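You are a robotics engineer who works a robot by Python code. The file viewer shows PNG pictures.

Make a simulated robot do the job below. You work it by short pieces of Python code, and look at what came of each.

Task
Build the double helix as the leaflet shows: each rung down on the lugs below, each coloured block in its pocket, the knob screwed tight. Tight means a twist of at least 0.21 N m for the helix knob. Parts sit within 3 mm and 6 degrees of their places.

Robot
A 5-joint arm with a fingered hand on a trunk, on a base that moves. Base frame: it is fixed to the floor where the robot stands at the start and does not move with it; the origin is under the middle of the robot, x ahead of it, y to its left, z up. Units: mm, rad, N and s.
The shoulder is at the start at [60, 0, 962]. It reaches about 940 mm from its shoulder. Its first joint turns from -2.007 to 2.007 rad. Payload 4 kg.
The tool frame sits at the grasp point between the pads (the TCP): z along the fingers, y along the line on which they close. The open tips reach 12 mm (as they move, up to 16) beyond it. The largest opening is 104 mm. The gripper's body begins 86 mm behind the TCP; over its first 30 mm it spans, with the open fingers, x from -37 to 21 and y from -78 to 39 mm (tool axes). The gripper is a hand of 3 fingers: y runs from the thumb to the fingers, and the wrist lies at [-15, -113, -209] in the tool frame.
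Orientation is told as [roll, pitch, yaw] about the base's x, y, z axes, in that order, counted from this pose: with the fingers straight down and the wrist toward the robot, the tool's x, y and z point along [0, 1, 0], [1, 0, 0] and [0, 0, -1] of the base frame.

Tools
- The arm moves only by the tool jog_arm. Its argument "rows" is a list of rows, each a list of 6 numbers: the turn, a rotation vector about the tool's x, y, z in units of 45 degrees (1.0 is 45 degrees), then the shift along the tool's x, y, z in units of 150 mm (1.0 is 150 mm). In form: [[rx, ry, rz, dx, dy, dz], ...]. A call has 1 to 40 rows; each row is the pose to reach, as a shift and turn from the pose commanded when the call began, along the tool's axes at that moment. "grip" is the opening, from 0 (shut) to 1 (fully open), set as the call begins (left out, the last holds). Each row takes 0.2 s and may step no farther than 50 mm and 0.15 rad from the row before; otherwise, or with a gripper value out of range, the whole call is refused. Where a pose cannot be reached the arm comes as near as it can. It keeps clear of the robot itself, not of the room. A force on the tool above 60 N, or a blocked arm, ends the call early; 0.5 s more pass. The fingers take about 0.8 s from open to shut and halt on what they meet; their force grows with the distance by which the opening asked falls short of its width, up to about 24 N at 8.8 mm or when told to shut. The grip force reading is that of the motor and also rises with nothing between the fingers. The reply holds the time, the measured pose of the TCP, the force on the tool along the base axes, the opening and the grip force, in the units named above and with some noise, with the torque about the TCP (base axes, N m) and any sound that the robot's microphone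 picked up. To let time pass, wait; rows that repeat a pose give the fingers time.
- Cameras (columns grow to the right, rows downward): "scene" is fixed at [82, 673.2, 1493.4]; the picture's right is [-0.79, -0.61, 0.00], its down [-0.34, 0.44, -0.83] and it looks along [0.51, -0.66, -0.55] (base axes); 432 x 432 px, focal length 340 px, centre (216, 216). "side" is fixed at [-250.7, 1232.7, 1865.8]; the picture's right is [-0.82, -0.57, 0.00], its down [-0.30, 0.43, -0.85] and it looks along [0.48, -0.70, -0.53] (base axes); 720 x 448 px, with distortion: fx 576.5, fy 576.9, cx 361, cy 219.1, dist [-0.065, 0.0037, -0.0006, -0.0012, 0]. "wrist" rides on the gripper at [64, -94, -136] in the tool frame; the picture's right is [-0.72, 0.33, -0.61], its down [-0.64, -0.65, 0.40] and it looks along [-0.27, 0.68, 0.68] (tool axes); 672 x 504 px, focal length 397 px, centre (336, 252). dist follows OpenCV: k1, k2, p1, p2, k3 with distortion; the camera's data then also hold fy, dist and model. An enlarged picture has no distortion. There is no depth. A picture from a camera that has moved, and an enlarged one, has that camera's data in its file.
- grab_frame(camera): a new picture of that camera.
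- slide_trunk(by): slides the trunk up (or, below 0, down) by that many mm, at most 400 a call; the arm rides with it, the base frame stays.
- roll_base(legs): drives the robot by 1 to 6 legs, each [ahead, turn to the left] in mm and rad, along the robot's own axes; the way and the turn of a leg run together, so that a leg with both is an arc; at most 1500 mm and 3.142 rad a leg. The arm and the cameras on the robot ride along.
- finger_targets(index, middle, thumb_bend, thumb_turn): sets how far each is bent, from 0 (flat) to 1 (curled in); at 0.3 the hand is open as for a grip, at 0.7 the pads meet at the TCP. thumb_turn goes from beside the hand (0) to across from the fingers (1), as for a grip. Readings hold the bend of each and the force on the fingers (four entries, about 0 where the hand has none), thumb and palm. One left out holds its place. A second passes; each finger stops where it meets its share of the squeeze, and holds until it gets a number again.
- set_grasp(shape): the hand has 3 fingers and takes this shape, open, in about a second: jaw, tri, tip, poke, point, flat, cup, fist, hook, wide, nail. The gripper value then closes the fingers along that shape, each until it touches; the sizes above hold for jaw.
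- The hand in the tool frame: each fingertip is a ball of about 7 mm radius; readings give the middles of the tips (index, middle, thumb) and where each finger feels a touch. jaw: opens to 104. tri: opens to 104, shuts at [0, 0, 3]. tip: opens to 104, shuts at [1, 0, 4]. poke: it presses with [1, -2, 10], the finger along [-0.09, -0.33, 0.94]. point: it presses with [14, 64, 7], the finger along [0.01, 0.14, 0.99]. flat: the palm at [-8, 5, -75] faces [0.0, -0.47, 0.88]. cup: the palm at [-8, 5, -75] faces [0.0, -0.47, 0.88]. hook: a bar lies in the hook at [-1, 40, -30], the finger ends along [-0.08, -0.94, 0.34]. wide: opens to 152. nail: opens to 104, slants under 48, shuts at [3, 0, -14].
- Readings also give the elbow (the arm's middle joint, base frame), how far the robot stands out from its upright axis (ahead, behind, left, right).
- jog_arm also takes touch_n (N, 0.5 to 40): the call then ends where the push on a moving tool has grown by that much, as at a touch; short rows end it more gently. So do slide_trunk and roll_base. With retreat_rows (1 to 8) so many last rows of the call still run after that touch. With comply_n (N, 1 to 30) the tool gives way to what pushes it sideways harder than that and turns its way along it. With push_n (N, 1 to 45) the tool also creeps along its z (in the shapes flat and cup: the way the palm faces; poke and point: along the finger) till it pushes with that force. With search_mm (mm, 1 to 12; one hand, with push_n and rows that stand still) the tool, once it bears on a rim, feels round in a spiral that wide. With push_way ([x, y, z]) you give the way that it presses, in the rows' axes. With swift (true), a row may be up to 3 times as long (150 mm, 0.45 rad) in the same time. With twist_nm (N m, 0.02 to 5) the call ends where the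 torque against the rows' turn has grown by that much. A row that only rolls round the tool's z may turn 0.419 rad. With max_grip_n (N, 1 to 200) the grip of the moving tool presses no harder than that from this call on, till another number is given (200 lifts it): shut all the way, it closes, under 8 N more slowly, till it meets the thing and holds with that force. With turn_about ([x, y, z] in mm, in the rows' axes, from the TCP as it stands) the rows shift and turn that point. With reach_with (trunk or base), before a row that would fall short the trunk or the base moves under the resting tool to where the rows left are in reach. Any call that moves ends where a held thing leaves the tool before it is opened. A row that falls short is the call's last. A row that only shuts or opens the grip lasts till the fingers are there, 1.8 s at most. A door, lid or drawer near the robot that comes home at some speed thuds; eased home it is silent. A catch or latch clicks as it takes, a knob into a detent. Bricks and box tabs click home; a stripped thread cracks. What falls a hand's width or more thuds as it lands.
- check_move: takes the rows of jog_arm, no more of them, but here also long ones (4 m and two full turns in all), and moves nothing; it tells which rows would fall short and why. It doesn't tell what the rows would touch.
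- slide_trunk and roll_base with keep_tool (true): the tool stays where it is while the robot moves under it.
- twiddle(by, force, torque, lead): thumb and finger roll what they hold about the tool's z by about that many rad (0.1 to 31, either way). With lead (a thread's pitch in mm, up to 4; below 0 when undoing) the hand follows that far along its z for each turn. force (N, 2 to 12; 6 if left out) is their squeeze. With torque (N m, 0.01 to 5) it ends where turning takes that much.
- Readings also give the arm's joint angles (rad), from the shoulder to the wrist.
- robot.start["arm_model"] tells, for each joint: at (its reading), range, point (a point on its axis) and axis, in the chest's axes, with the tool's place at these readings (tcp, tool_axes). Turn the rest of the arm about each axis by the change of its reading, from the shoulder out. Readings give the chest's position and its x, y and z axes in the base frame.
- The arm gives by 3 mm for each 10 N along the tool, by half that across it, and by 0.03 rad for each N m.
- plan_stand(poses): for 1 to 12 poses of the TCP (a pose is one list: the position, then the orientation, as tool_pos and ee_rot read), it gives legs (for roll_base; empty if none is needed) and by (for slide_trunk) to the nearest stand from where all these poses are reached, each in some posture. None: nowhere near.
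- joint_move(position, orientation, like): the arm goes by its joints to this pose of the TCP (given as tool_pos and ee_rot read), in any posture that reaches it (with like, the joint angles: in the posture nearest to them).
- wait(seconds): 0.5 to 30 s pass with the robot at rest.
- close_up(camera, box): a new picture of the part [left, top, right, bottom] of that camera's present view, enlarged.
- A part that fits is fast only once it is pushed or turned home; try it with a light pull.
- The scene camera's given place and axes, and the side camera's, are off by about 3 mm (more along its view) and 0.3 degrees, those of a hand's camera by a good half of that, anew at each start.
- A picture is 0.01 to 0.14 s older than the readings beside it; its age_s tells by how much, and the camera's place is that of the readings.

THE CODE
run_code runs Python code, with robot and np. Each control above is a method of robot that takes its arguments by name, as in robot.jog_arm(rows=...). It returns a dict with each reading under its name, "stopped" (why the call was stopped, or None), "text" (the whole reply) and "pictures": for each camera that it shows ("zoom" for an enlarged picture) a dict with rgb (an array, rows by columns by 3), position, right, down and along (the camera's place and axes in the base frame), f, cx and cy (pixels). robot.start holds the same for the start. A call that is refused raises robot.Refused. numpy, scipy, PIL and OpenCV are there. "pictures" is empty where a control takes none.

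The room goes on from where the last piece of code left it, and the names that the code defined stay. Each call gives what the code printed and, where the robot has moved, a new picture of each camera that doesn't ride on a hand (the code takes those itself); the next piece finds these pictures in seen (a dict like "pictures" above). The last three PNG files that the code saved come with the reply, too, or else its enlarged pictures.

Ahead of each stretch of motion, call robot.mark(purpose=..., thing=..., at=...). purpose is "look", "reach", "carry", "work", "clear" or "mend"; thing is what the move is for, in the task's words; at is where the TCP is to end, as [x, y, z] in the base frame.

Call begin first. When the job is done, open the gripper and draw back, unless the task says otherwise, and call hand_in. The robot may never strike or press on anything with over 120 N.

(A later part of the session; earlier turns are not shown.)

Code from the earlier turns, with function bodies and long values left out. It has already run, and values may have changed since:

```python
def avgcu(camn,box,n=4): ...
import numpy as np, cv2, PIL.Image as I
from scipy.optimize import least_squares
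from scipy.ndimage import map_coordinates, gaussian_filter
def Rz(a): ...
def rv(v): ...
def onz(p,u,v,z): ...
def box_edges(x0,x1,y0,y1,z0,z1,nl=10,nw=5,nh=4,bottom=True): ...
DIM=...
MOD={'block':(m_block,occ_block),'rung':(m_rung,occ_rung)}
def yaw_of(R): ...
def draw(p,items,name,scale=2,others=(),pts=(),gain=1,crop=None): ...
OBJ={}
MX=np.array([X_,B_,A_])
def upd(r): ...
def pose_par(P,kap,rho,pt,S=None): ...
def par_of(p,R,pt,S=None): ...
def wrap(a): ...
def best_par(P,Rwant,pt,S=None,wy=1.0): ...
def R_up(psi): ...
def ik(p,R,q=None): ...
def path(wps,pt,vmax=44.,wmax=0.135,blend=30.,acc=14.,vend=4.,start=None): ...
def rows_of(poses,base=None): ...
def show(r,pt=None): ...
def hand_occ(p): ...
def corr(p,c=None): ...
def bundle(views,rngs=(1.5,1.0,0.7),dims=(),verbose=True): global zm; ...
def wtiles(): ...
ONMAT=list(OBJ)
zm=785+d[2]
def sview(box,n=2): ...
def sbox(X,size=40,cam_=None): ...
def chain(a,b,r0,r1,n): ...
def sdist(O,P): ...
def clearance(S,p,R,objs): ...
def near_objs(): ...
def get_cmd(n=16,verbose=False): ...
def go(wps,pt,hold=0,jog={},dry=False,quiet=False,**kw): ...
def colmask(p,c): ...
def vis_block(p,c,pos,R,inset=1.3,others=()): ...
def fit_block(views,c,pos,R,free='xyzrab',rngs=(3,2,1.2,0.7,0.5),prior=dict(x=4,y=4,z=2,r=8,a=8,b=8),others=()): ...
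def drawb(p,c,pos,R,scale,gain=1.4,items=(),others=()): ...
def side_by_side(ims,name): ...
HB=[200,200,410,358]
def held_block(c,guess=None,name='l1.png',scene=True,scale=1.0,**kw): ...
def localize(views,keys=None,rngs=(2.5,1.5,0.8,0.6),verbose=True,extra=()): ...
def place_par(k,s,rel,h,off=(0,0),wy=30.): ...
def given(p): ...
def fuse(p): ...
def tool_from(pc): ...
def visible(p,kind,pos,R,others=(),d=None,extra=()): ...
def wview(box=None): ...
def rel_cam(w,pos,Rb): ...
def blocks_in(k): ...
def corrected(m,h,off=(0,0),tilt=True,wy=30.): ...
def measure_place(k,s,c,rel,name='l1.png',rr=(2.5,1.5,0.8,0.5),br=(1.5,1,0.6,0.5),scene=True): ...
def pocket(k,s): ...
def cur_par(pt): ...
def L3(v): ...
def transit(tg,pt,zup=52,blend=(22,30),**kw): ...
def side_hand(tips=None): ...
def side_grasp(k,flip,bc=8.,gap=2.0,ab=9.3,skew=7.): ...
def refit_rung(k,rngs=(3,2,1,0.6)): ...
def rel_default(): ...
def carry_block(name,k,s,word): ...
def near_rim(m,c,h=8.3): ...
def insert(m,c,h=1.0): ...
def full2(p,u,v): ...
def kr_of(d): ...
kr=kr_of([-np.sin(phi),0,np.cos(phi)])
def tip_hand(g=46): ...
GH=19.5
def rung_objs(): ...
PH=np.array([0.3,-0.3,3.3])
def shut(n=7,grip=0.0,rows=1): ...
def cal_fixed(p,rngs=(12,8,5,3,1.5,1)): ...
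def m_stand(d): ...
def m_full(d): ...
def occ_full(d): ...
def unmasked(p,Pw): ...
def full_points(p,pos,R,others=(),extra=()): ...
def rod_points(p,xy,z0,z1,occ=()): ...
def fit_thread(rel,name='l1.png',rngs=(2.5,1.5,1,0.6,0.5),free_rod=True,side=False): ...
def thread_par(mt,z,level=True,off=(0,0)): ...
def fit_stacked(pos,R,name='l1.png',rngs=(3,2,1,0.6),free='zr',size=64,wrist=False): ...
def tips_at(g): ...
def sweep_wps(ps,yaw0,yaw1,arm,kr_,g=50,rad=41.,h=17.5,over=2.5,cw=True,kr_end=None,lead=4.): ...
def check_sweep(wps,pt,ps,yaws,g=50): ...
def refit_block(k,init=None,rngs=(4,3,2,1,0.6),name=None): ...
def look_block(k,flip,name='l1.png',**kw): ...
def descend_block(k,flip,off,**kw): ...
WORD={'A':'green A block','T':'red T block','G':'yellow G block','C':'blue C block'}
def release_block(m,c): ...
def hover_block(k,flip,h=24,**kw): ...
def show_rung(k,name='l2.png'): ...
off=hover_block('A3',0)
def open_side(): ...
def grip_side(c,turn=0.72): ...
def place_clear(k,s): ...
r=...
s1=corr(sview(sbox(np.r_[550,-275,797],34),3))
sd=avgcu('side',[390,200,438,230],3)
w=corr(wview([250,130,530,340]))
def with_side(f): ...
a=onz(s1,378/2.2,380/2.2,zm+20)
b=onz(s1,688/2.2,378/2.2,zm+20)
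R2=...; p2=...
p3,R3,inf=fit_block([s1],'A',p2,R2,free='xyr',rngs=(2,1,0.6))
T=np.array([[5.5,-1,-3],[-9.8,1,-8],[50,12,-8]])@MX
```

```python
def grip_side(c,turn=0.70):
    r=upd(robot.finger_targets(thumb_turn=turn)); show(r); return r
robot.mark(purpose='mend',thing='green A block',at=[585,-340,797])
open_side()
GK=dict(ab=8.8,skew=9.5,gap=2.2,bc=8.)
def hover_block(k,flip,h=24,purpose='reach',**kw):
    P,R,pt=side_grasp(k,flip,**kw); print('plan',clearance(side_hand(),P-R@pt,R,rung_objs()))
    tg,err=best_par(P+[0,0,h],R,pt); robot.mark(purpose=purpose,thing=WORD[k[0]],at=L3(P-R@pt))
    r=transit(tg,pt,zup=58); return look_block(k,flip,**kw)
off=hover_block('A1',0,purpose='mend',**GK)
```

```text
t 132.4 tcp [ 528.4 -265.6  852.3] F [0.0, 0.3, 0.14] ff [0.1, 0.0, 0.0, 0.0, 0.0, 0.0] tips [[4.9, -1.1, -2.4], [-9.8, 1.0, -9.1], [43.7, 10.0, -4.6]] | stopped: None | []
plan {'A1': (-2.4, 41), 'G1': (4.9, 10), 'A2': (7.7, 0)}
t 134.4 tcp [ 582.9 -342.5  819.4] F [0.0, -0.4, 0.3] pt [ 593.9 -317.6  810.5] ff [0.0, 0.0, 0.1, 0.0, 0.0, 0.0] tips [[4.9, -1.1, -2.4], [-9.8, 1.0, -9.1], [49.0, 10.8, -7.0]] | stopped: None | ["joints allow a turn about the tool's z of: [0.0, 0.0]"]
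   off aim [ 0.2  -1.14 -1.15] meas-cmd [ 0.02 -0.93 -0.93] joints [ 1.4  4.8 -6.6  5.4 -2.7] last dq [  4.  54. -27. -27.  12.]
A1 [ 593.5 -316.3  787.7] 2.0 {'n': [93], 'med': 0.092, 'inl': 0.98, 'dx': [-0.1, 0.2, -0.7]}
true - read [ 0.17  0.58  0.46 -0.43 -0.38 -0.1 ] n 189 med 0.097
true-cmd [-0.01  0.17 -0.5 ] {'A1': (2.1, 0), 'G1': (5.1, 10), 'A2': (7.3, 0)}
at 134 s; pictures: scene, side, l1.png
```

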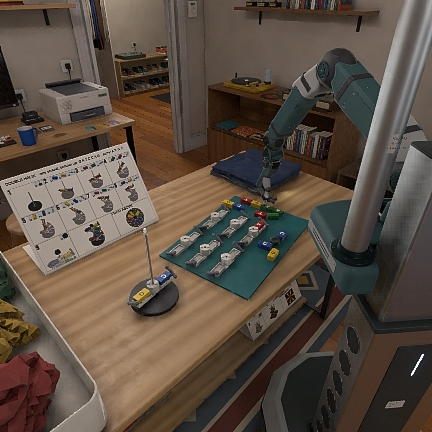

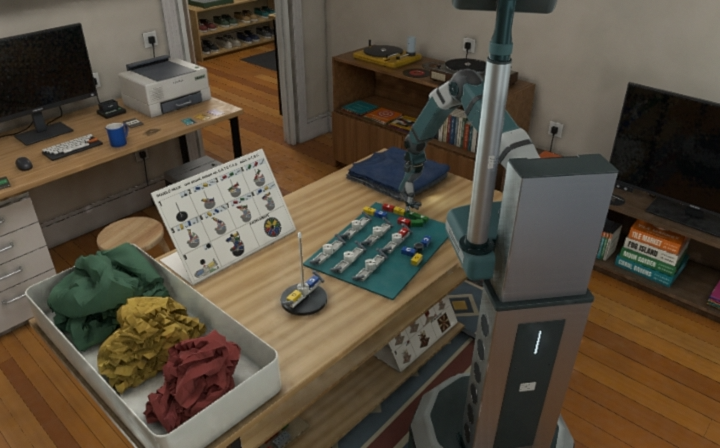

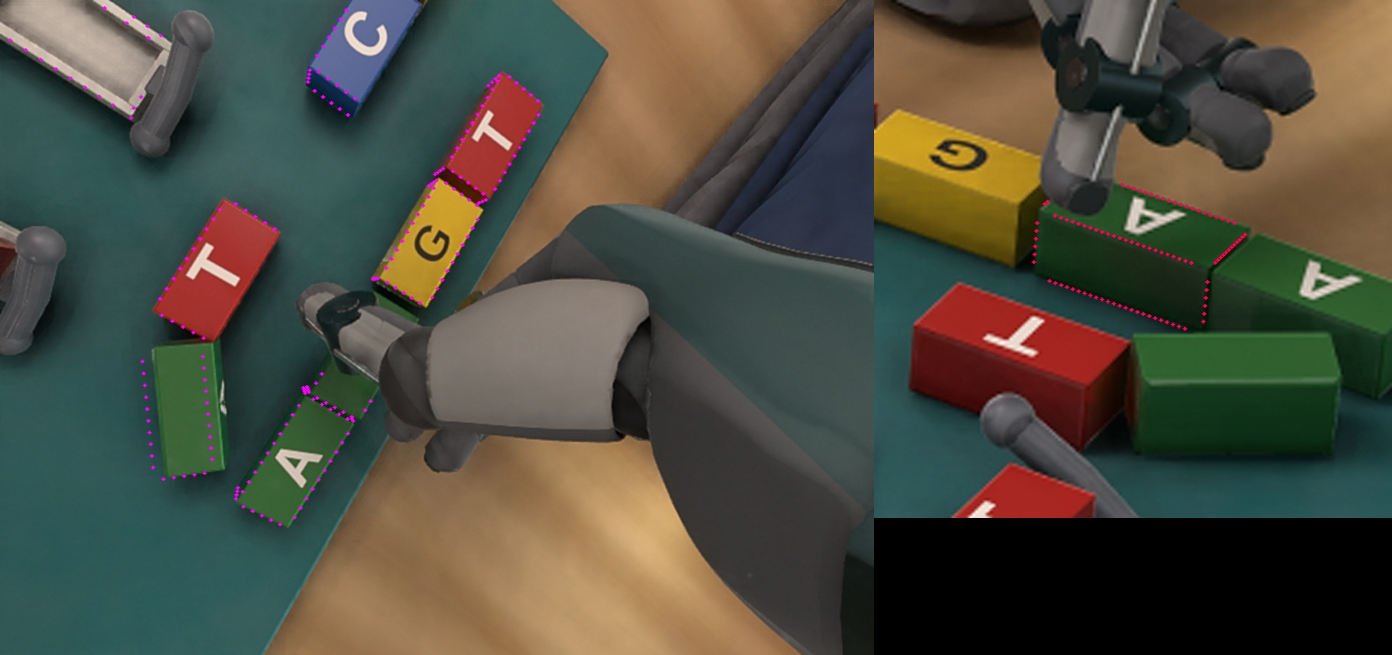

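```python
import inspect
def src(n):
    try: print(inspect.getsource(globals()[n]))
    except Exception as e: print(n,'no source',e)
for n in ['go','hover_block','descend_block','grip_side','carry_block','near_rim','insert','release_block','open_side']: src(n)
```

```text
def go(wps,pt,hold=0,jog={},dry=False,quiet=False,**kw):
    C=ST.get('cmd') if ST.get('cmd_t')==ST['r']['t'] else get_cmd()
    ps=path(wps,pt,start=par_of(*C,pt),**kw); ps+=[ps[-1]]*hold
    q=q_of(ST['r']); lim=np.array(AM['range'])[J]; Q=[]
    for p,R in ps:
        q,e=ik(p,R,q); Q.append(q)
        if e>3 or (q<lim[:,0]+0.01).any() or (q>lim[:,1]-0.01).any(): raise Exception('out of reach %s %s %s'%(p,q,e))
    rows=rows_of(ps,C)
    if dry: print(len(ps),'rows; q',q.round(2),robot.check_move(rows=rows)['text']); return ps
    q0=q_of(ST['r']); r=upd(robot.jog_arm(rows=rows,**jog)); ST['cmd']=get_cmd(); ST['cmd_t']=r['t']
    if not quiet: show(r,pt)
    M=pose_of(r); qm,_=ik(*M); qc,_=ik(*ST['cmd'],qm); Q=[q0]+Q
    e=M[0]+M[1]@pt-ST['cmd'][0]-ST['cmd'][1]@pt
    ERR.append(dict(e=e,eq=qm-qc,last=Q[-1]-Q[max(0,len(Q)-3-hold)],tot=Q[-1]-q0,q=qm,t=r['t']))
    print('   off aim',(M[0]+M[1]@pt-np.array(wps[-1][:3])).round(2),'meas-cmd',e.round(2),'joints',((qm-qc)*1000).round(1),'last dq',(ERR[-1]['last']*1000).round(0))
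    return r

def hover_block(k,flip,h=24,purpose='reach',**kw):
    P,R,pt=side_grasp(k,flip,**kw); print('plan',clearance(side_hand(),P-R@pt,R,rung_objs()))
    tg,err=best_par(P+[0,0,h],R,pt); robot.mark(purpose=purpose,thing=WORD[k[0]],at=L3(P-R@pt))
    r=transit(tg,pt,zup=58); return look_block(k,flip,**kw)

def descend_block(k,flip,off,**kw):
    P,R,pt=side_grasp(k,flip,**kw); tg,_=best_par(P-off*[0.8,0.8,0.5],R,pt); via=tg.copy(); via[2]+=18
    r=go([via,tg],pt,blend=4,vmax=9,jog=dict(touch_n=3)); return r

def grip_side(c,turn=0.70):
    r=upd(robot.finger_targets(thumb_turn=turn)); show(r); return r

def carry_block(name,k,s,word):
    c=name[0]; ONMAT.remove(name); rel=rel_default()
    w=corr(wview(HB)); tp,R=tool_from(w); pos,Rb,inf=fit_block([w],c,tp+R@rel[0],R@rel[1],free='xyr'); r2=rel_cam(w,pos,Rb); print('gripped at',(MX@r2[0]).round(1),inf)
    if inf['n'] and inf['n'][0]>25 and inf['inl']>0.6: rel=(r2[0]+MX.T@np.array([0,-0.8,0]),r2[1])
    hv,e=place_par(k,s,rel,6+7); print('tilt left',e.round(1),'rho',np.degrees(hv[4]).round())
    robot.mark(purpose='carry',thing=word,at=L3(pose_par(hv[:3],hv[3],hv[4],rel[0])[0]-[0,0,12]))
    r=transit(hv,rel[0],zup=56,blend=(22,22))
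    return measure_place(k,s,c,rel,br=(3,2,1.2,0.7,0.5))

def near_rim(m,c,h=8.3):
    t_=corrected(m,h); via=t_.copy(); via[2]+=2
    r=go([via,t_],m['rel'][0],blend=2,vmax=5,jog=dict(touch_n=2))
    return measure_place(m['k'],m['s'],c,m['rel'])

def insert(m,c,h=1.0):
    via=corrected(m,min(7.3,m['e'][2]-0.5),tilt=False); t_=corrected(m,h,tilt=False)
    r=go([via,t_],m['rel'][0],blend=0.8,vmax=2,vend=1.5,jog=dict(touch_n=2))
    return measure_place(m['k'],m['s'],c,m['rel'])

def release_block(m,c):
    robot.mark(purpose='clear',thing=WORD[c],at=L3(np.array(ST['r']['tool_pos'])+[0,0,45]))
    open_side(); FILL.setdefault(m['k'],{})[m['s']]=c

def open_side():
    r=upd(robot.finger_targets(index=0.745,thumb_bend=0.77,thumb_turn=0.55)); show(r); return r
at 134 s; pictures: none, as the robot has not moved
```

```python
robot.mark(purpose='reach',thing=WORD['A'],at=L3(side_grasp('A1',0,**GK)[0]))
r=descend_block('A1',0,off,**GK)
print(r['stopped'])
side_by_side([draw(corr(wview(HB)),[],None,1)],'l1.png')
```

```text
t 135.9 tcp [ 582.3 -341.   797.2] F [0.4, 0.0, 0.6] pt [ 593.6 -316.2  788.4] ff [0.1, 0.0, 0.0, 0.0, 0.1, 0.0] tips [[4.9, -1.1, -2.4], [-9.8, 1.0, -9.1], [49.0, 10.8, -7.0]] | stopped: None | ["joints allow a turn about the tool's z of: [0.0, 0.0]"]
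   off aim [0.03 0.23 0.49] meas-cmd [0.14 0.18 0.5 ] joints [-0.6  0.  -1.9  3.5 -1.7] last dq [  0.  36. -14. -22.   0.]
None
at 136 s; pictures: scene, side, l1.png
```

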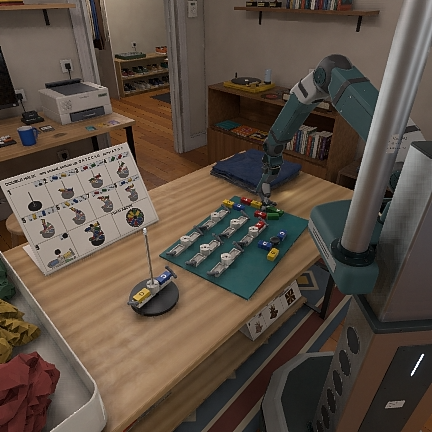

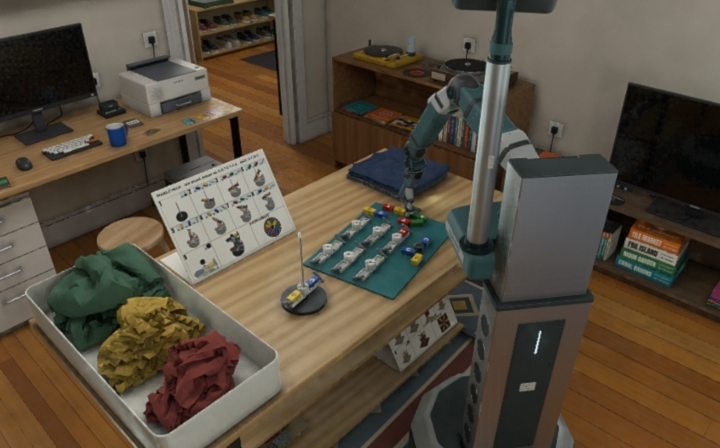

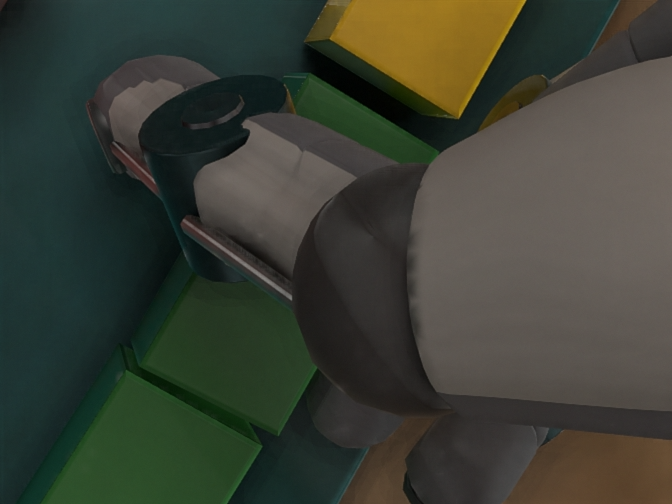

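```python
r=grip_side('A',0.70)
print(r['text'])
side_by_side([draw(corr(wview(HB)),[],None,1)],'l1.png')
```

```text
t 137.2 tcp [ 583.2 -340.5  797.1] F [0.5, 0.17, 1.1] ff [3.4, 0.0, 0.0, 0.1, 4.1, 0.1] tips [[4.9, -1.1, -2.4], [-9.8, 1.0, -9.1], [40.3, 6.7, -3.8]] | stopped: None | ['touch: [[10.7, -3.1, -2.4], -, [31.8, 0.7, -12.0]]']
t: 137.2
tool_pos: [583.2, -340.5, 797.1]
ee_rot: [0.001, 0.647, -0.128]
ft_force: [-1.2, 0.5, 2.0]
mean force: [0.5, 0.17, 1.1]
wrist_torque: [0.06, -0.06, 0.0]
opening: 21.0
grip_force: 4.0
shape: fingers
bend: [0.74, 0.76, 0.76, 0.74]
finger forces: [3.4, 0.0, 0.0, 0.1, 4.1, 0.1]
fingertips: [[4.9, -2.3, -1.3], [-9.8, -4.7, -7.9], [40.3, 3.1, -7.1]]
touch: [[10.7, -3.1, -2.4], -, [31.8, 0.7, -12.0]]
joint angles: [-0.391, 0.969, 0.0, 1.597, 0.0, 0.579, -0.319]
elbow: [416.1, -264.8, 1305.8]
trunk travel left (down, up): [-659.0, 331.0]
robot x, y, heading: [107.5, -94.7, -0.837]
stands out: [600.0, 287.0, 326.0, 326.0]
chest position: [101.7, -89.7, 1147.0]
chest axes: [[0.6696, -0.7427, 0.0027], [0.7427, 0.6696, 0.0004], [-0.0021, 0.0017, 1.0]]
at 137 s; pictures: scene, side, l1.png
```

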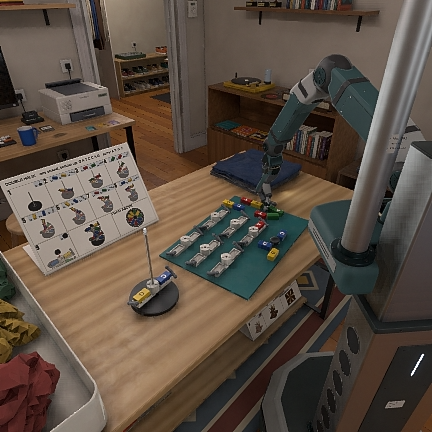

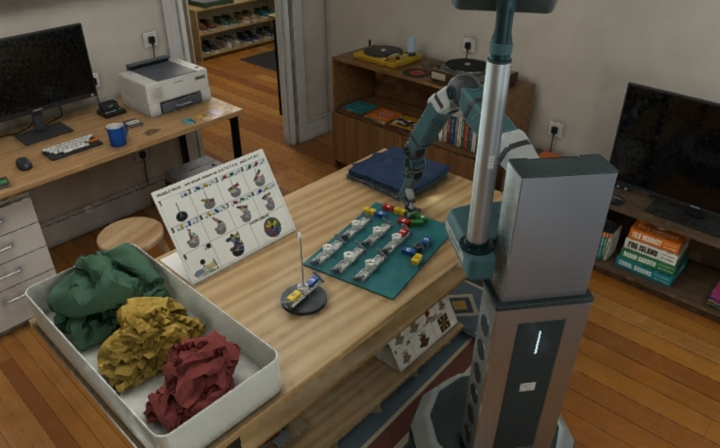

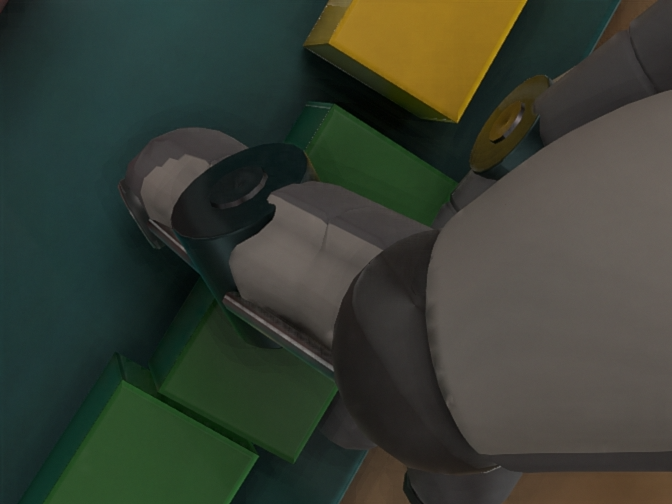

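```python
m=carry_block('A1','R5',1,WORD['A'])
```

```text
gripped at [22.   6.6  9.3] {'n': [43], 'med': 0.034, 'inl': 0.87, 'dx': [0.3, -2.1, 0.5]}
tilt left [0.2 0.  0. ] rho -77.0
t 141.3 tcp [ 570.5 -114.5  816.4] F [-0.1, -0.4, 0.4] pt [ 549.7 -106.4  806.2] ff [1.5, 0.0, 0.0, 0.0, 1.5, 0.0] tips [[5.6, 0.4, -2.6], [-9.8, 1.0, -9.1], [42.2, 8.3, -3.1]] | stopped: None | ['touch: [[14.7, 15.0, -19.5], -, [33.3, 2.0, -12.5]]', "joints allow a turn about the tool's z of: [0.0, 0.0]"]
   off aim [-0.53 -0.25  1.07] meas-cmd [-0.36 -0.15  0.97] joints [ 0.  -3.   2.   1.3 -2.3] last dq [ -2.  62. -16. -45.  -3.]
scene: rung moved [ 0.   -0.06  0.01] block height vs wrist fit {'n': [58], 'med': 0.149, 'inl': 0.78, 'dx': [-0.3]}
block in pocket frame: along 2.30 across 2.51 up 14.22 yaw 0.4 roll 2.5 pitch 1.6 | hand [23.9  7.7  9.5] [ 8.7 -4.9 -1.5] [59] 0.046 | rung {'n': 76, 'med': 0.051, 'inl': 0.95, 'dx': array([ 0.19, -0.13, -0.59, -0.04]), 'hub': array([-0.  , -0.86])}
at 141 s; pictures: scene, side, l1.png
```

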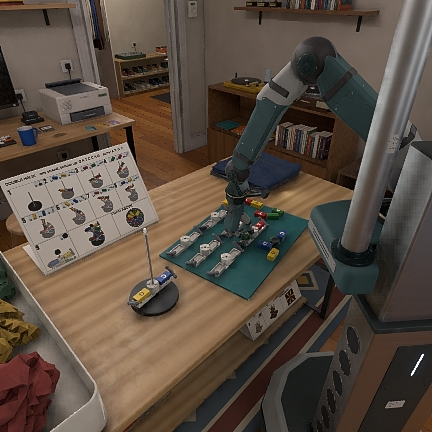

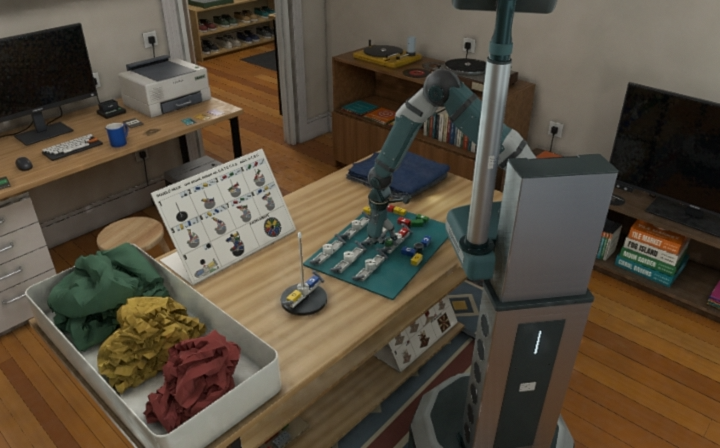

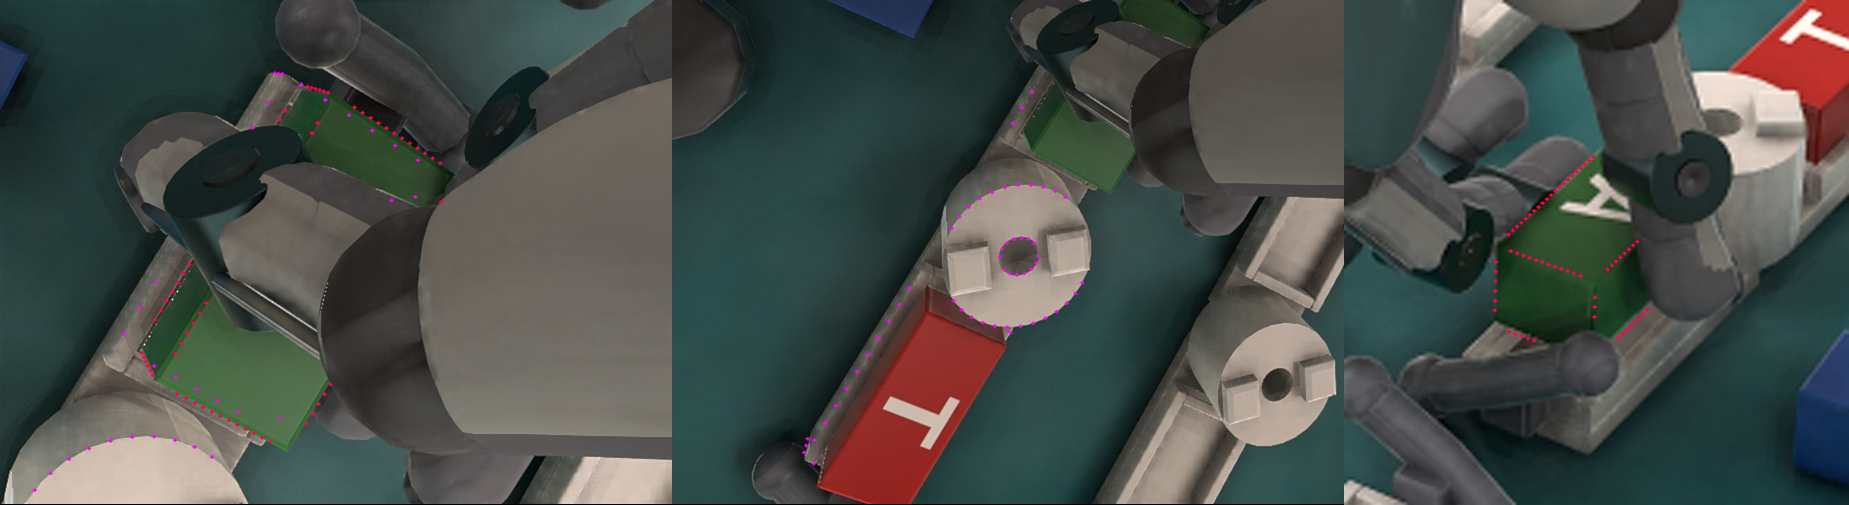

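```python
m=near_rim(m,'A',h=8.8)
```

```text
t 142.1 tcp [ 573.7 -117.2  810.8] F [0.1, -1.3, 0.0] pt [ 551.8 -106.7  799.4] ff [1.5, 0.0, 0.1, 0.0, 1.4, 0.0] tips [[5.6, 0.4, -2.6], [-9.8, 1.0, -9.1], [42.2, 8.3, -3.1]] | stopped: None | ['touch: [[15.0, 14.6, -19.0], -, [32.2, 2.4, -13.3]]', "joints allow a turn about the tool's z of: [0.0, 0.0]"]
   off aim [ 0.8  -0.43 -0.15] meas-cmd [ 0.82 -0.45 -0.23] joints [ 1.1  1.2 -2.2  0.3 -2.4] last dq [  5.   4.  24. -70.   5.]
scene: rung moved [-0.    0.02  0.01] block height vs wrist fit {'n': [41], 'med': 0.145, 'inl': 0.81, 'dx': [-0.0]}
block in pocket frame: along -0.65 across 3.77 up 12.10 yaw -3.0 roll 17.1 pitch -4.9 | hand [28.2  6.   5. ] [  6.5 -22.    5.3] [35] 0.08 | rung {'n': 79, 'med': 0.051, 'inl': 0.96, 'dx': array([ 0.01, -0.  , -0.01,  0.05]), 'hub': array([ 0.2 , -0.85])}
at 142 s; pictures: scene, side, l1.png
```

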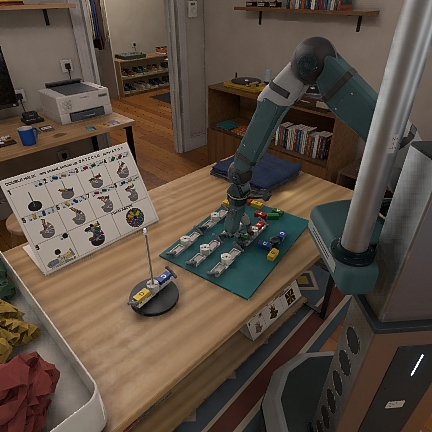

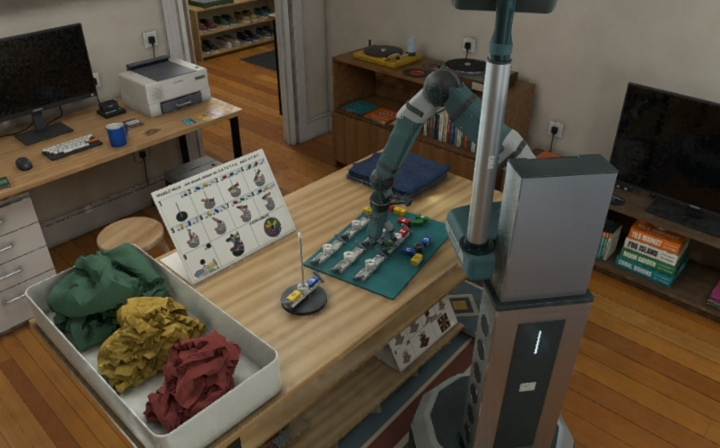

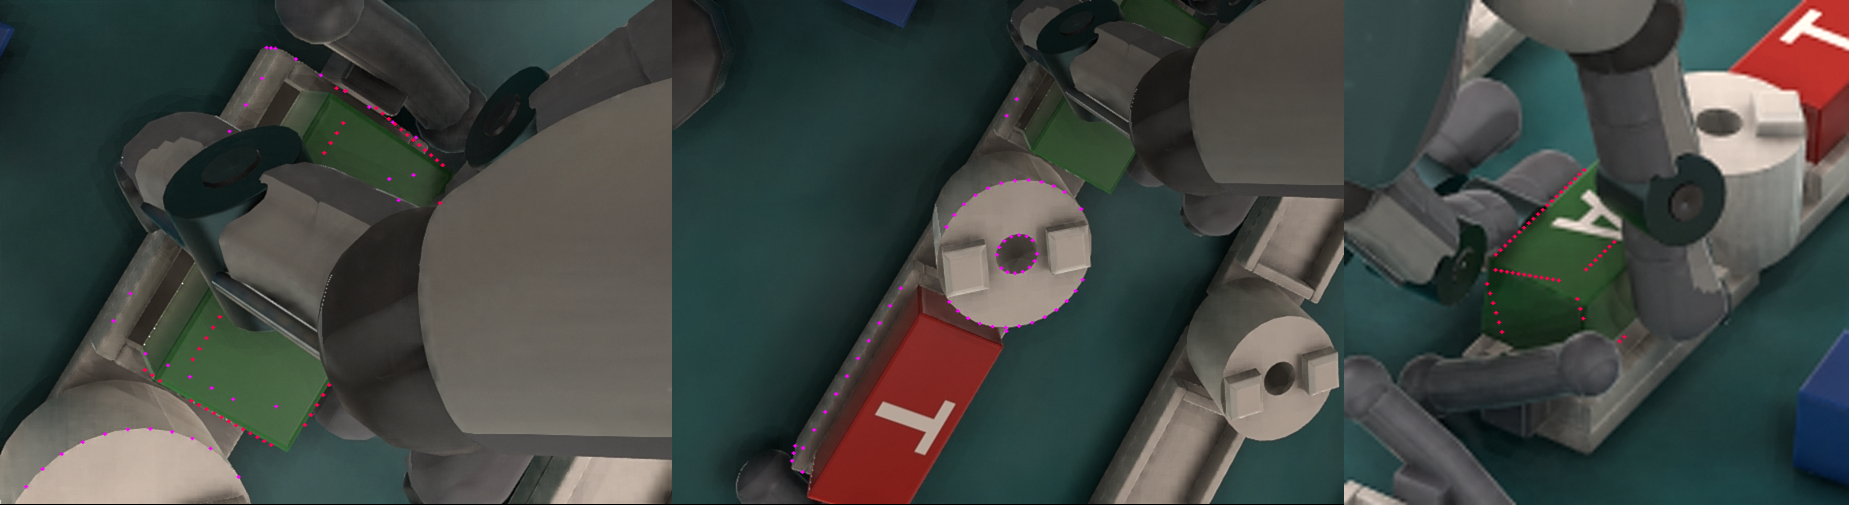

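```python
import re
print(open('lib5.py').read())
def rel_from(xba,ang):
    y,r_,p_=np.radians(ang)
    def f(v):
        M=MX@(rel_default()[1]@rv(v)); return np.array([np.arctan2(M[0,0],M[1,0]),np.arcsin(M[2,1]),np.arcsin(M[2,0])])-[y,r_,p_]
    v=least_squares(f,np.zeros(3)).x
    return (MX.T@np.array(xba,float),rel_default()[1]@rv(v))
rel0=rel_from([23.9,7.7,9.5],[8.7,-4.9,-1.5])
w=corr(wview(HB)); tp,R=tool_from(w); print(w.get('mask'))
s2=corr(sview(sbox(tp+R@rel0[0]+[0,0,10],26),2))
side_by_side([drawb(w,'A',tp+R@rel0[0],R@rel0[1],1.3,gain=1.3),drawb(s2,'A',tp+R@rel0[0],R@rel0[1],1.5,gain=1.15)],'l1.png')
```

```text
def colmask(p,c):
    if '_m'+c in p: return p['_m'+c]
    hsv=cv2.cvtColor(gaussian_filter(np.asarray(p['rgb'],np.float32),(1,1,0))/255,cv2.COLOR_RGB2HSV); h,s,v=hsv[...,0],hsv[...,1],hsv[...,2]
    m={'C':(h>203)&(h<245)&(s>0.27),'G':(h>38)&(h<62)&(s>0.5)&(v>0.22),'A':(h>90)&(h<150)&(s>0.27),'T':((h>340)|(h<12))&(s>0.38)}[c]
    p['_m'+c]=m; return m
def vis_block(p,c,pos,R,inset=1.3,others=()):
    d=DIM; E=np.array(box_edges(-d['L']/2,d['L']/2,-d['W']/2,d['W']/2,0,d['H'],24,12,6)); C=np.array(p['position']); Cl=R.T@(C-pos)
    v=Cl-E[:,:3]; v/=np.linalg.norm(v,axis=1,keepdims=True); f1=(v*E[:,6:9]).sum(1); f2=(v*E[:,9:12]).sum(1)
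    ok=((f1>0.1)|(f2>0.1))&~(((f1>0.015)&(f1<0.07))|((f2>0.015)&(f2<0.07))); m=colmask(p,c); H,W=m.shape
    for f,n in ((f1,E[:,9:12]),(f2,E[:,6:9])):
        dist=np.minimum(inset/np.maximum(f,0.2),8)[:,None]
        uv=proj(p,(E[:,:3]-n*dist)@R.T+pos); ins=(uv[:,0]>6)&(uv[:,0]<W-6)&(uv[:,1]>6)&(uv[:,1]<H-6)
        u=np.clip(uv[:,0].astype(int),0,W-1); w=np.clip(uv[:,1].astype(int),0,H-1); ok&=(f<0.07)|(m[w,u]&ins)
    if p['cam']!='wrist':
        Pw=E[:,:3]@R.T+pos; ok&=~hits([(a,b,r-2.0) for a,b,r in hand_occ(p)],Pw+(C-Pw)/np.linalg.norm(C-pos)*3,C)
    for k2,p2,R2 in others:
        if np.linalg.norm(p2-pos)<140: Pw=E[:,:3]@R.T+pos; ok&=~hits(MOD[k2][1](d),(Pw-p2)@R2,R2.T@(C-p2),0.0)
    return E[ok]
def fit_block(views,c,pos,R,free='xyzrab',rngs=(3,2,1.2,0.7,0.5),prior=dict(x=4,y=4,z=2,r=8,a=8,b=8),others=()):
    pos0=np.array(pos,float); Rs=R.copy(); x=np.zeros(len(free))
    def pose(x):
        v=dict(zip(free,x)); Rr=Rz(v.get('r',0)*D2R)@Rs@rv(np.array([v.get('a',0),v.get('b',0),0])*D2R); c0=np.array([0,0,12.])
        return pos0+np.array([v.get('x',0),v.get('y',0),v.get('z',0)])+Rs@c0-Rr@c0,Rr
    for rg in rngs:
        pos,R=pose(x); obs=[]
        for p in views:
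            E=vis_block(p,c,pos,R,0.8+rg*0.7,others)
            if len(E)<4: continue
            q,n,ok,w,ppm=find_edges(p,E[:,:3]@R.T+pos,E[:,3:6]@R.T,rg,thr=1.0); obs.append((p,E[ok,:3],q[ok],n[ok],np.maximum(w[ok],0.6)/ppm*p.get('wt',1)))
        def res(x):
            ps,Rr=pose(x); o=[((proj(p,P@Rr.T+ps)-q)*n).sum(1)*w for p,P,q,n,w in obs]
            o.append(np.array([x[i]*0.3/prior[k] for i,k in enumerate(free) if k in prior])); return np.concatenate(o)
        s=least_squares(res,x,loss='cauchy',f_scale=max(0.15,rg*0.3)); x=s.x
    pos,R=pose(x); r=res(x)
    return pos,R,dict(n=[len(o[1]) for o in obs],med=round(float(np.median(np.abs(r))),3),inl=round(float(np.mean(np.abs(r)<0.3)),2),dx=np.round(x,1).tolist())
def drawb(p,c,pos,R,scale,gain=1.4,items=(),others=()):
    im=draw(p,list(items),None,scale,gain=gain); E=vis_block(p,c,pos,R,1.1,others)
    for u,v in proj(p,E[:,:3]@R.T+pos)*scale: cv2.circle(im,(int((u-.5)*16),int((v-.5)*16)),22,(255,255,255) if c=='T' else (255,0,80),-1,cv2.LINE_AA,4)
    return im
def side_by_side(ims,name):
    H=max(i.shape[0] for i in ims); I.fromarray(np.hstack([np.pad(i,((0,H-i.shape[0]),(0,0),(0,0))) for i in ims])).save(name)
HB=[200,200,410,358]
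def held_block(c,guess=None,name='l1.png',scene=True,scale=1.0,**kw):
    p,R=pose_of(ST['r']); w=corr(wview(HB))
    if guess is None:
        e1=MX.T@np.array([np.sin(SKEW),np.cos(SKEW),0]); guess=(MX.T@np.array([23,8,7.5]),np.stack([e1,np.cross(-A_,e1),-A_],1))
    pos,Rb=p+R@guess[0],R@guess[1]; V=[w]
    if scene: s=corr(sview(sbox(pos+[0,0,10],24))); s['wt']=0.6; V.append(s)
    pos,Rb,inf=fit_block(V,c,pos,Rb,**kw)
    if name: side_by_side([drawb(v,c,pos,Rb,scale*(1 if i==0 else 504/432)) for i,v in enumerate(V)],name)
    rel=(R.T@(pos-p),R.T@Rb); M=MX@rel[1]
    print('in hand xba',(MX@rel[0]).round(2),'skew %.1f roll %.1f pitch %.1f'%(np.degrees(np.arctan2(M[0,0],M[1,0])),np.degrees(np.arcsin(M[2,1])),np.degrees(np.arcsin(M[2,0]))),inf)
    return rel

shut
at 142 s; pictures: l1.png
```

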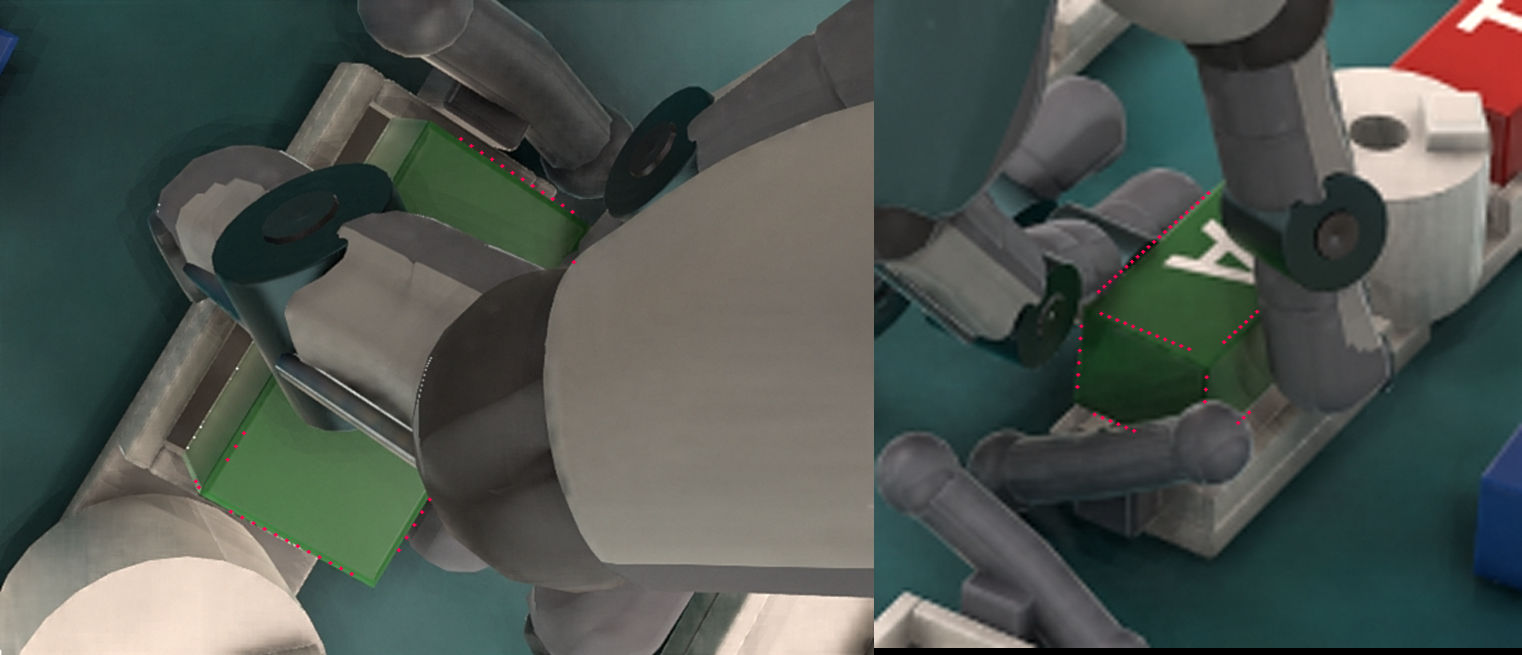

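```python
def colmask(p,c):
    if '_m'+c in p: return p['_m'+c]
    hsv=cv2.cvtColor(gaussian_filter(np.asarray(p['rgb'],np.float32),(1,1,0))/255,cv2.COLOR_RGB2HSV); h,s,v=hsv[...,0],hsv[...,1],hsv[...,2]
    m={'C':(h>203)&(h<255)&(s>0.2),'G':(h>38)&(h<62)&(s>0.4)&(v>0.22),'A':(h>66)&(h<150)&(s>0.17),'T':((h>340)|(h<14))&(s>0.33)}[c]
    p['_m'+c]=m; return m
m=measure_place('R5',1,'A',rel0,br=(1.0,0.7,0.5))
```

```text
scene: rung moved [ 0.01 -0.   -0.01] block height vs wrist fit {'n': [53], 'med': 0.178, 'inl': 0.78, 'dx': [-0.3]}
block in pocket frame: along 0.30 across -1.51 up 7.93 yaw -0.2 roll -0.9 pitch 1.9 | hand [23.5  7.7  9.6] [ 8.6 -4.  -1.7] [59] 0.041 | rung {'n': 82, 'med': 0.049, 'inl': 0.96, 'dx': array([-0.  ,  0.01,  0.02,  0.05]), 'hub': array([ 0.2 , -0.85])}
at 142 s; pictures: l1.png
```

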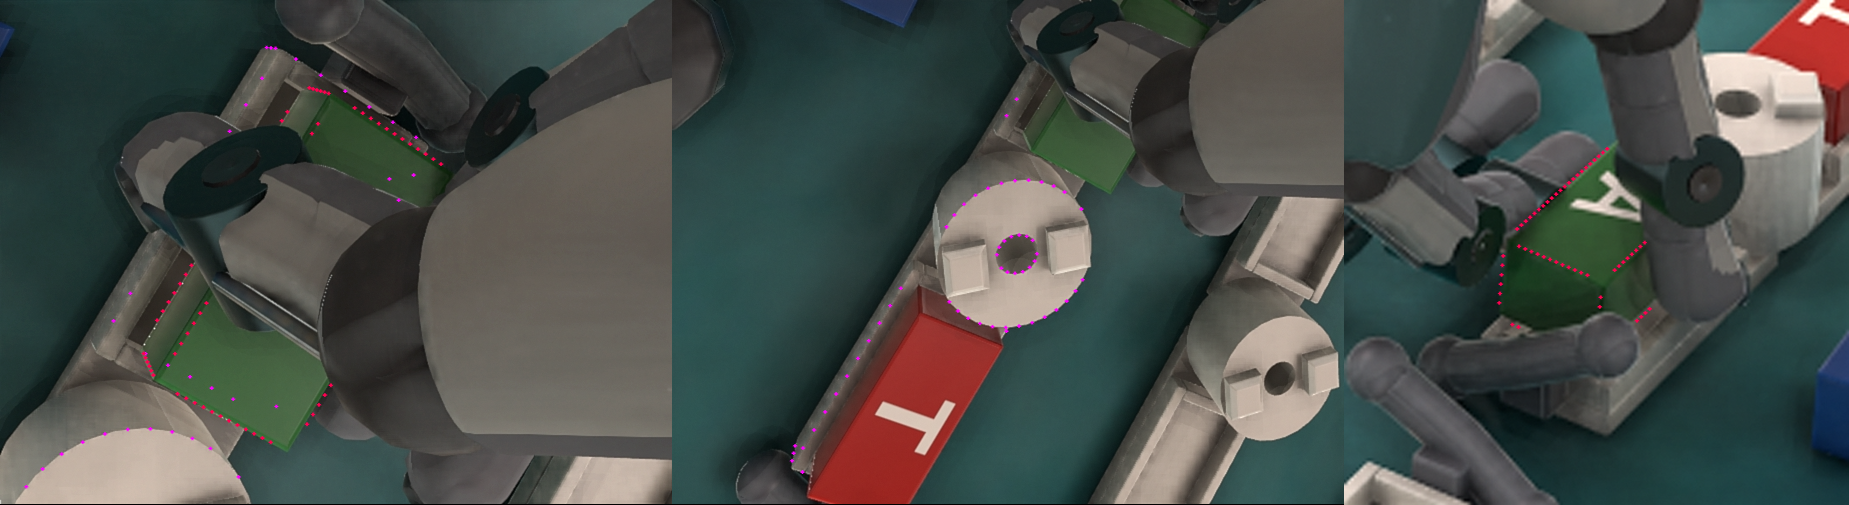

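```python
m=insert(m,'A',h=2.2)
```

```text
t 143.4 tcp [ 573.4 -117.3  806.9] F [-0.3, -0.2, -0.9] pt [ 551.8 -106.9  795.5] ff [1.5, 0.1, 0.0, 0.1, 1.5, 0.1] tips [[5.6, 0.4, -2.6], [-9.8, 1.0, -9.1], [42.2, 8.3, -3.1]] | stopped: None | ['touch: [[15.0, 14.9, -18.4], -, [32.8, 2.0, -12.8]]', "joints allow a turn about the tool's z of: [0.0, 0.0]"]
   off aim [ 1.99 -0.23  1.62] meas-cmd [ 1.91 -0.23  1.64] joints [ 0.9 -2.6 -3.5  4.1 -1.5] last dq [-0.  9. -3. -6.  0.]
scene: rung moved [-0.03 -0.34 -0.02] block height vs wrist fit {'n': [44], 'med': 0.115, 'inl': 0.8, 'dx': [-0.4]}
block in pocket frame: along 0.50 across -0.28 up 2.24 yaw -0.2 roll -2.1 pitch 0.7 | hand [23.1  7.5  9.6] [ 8.6 -2.9 -0.4] [58] 0.037 | rung {'n': 81, 'med': 0.046, 'inl': 0.94, 'dx': array([0.01, 0.04, 0.07, 0.06]), 'hub': array([ 0.52, -1.71])}
at 143 s; pictures: scene, side, l1.png
```

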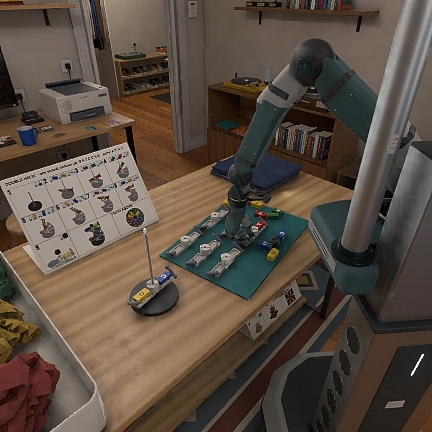

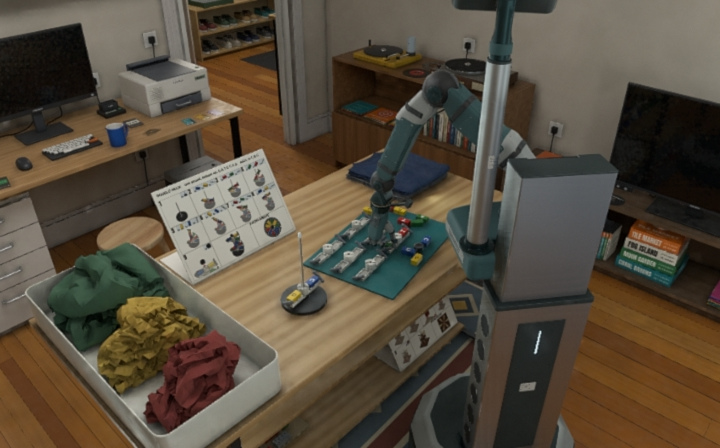

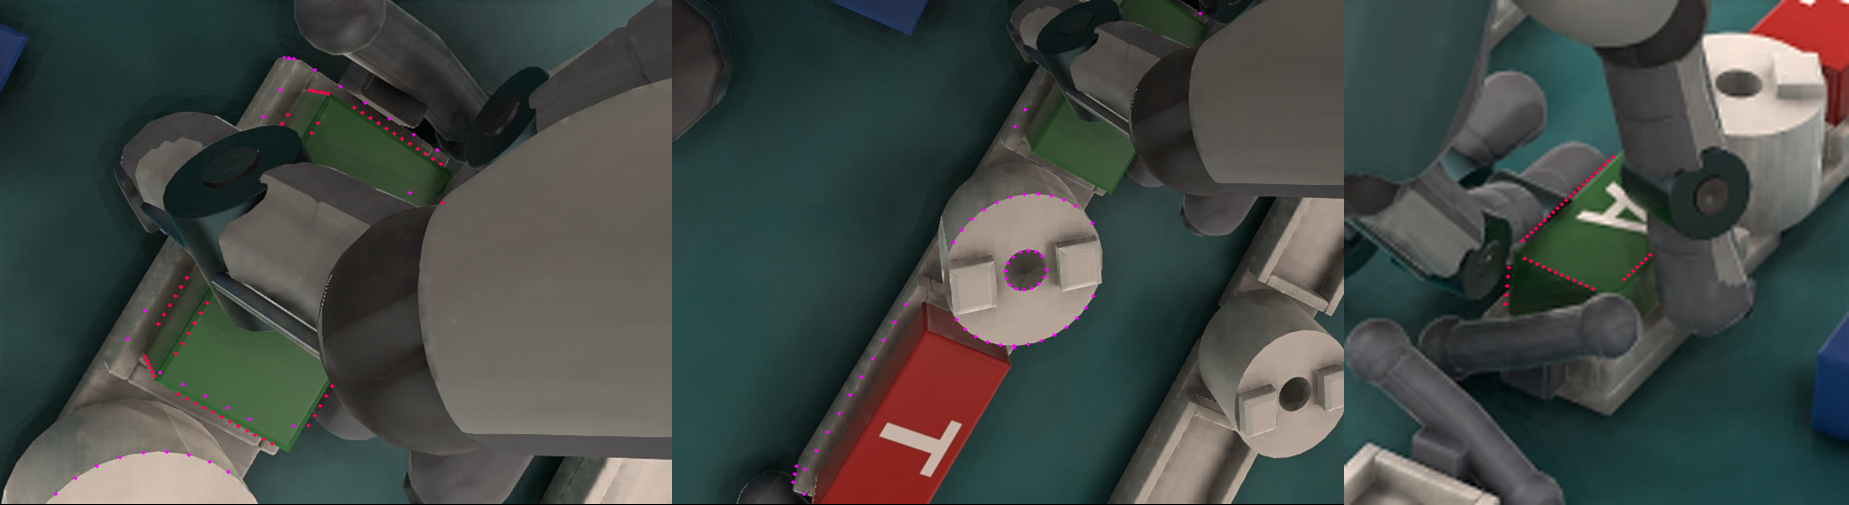

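```python
release_block(m,'A')
refit_rung('R5'); show_rung('R5')
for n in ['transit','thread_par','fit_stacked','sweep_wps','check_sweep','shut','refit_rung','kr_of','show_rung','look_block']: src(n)
print(kr,np.degrees(kr),PH,GH)
```

```text
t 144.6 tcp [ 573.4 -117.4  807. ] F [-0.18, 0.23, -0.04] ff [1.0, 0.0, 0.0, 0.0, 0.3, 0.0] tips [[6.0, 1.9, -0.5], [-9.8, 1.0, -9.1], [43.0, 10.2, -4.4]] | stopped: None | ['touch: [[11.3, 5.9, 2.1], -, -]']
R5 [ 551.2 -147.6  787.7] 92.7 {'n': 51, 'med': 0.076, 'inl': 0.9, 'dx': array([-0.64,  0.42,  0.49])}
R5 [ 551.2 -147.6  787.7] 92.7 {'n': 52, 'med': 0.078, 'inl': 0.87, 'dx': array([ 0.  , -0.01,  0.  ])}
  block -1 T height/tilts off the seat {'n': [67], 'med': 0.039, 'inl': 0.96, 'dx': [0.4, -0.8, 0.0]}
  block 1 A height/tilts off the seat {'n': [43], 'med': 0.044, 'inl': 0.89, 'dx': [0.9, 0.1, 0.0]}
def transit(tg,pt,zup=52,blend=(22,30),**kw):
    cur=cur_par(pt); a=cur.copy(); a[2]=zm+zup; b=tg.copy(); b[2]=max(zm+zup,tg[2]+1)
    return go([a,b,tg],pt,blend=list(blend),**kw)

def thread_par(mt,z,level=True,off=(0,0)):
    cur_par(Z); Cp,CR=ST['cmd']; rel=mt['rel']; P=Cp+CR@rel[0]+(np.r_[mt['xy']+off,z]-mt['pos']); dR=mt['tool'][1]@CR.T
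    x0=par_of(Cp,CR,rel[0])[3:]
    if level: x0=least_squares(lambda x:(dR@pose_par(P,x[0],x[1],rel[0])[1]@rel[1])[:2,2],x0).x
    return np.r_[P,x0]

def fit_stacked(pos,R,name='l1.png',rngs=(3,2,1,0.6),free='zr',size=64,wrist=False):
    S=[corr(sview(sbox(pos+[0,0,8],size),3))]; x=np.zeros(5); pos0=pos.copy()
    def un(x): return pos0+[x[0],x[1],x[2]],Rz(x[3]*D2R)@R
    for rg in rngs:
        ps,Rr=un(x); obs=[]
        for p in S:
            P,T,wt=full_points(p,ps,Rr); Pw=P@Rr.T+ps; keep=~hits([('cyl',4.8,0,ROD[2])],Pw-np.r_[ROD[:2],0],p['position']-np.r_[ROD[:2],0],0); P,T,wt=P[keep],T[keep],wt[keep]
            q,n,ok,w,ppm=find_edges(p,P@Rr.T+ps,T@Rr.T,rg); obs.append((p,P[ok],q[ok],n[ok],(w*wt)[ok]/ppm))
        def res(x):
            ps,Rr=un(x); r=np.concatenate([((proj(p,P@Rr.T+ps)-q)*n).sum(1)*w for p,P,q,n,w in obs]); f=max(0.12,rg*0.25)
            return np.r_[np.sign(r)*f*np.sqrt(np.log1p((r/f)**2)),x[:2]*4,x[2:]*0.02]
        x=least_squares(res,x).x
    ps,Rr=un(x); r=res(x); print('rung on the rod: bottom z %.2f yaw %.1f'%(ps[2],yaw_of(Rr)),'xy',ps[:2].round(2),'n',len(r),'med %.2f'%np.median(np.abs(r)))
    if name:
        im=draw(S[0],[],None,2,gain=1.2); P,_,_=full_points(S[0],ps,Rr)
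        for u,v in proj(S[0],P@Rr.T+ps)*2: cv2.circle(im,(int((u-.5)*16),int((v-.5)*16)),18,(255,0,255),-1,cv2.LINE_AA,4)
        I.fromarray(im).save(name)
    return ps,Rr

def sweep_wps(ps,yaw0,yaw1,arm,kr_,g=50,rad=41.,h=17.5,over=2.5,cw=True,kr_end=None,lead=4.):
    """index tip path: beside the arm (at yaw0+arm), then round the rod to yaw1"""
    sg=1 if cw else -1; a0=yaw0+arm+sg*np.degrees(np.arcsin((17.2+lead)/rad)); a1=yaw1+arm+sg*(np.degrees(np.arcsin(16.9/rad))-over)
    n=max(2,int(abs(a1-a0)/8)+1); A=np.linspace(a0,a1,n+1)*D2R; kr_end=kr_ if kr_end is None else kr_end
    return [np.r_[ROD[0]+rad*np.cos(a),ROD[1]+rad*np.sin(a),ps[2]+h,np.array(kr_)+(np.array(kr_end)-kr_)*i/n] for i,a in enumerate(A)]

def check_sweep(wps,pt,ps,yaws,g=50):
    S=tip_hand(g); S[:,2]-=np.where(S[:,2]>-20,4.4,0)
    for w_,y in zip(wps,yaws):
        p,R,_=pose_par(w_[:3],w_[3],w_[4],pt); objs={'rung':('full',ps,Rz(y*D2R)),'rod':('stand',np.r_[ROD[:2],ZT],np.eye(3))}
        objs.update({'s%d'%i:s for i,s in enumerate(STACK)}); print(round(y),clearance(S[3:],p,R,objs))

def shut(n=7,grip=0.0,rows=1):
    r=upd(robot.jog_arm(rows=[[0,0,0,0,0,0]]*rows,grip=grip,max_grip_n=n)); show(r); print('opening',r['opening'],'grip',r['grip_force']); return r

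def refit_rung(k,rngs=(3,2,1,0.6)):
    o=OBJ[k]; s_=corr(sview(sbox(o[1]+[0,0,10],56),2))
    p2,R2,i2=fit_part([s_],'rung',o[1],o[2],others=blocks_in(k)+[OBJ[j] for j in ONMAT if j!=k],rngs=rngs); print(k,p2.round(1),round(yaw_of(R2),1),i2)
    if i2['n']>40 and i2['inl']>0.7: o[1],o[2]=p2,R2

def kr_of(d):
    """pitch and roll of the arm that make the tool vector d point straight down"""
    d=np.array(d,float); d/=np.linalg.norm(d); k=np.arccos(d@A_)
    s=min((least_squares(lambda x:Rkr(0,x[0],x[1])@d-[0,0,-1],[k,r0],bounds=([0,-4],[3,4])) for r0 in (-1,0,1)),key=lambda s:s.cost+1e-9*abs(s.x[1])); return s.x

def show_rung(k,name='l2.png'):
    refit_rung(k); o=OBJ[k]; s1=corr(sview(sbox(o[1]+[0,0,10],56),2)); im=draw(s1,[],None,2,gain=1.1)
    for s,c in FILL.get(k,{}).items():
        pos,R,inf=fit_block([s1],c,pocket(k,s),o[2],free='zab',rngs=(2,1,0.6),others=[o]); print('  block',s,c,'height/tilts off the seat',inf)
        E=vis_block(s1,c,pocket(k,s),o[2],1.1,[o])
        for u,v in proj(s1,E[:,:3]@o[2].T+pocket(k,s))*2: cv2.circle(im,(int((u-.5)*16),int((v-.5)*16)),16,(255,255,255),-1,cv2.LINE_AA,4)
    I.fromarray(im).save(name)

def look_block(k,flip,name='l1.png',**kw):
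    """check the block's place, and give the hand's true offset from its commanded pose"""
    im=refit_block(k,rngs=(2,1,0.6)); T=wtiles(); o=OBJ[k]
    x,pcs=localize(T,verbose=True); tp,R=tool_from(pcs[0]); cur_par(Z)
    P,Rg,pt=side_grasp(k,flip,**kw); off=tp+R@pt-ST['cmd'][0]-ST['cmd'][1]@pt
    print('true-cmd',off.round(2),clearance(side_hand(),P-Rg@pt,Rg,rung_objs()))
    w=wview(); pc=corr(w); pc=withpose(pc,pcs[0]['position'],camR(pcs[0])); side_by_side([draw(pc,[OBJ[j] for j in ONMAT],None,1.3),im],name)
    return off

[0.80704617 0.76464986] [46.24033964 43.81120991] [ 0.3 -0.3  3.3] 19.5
at 145 s; pictures: scene, side, l2.png
```

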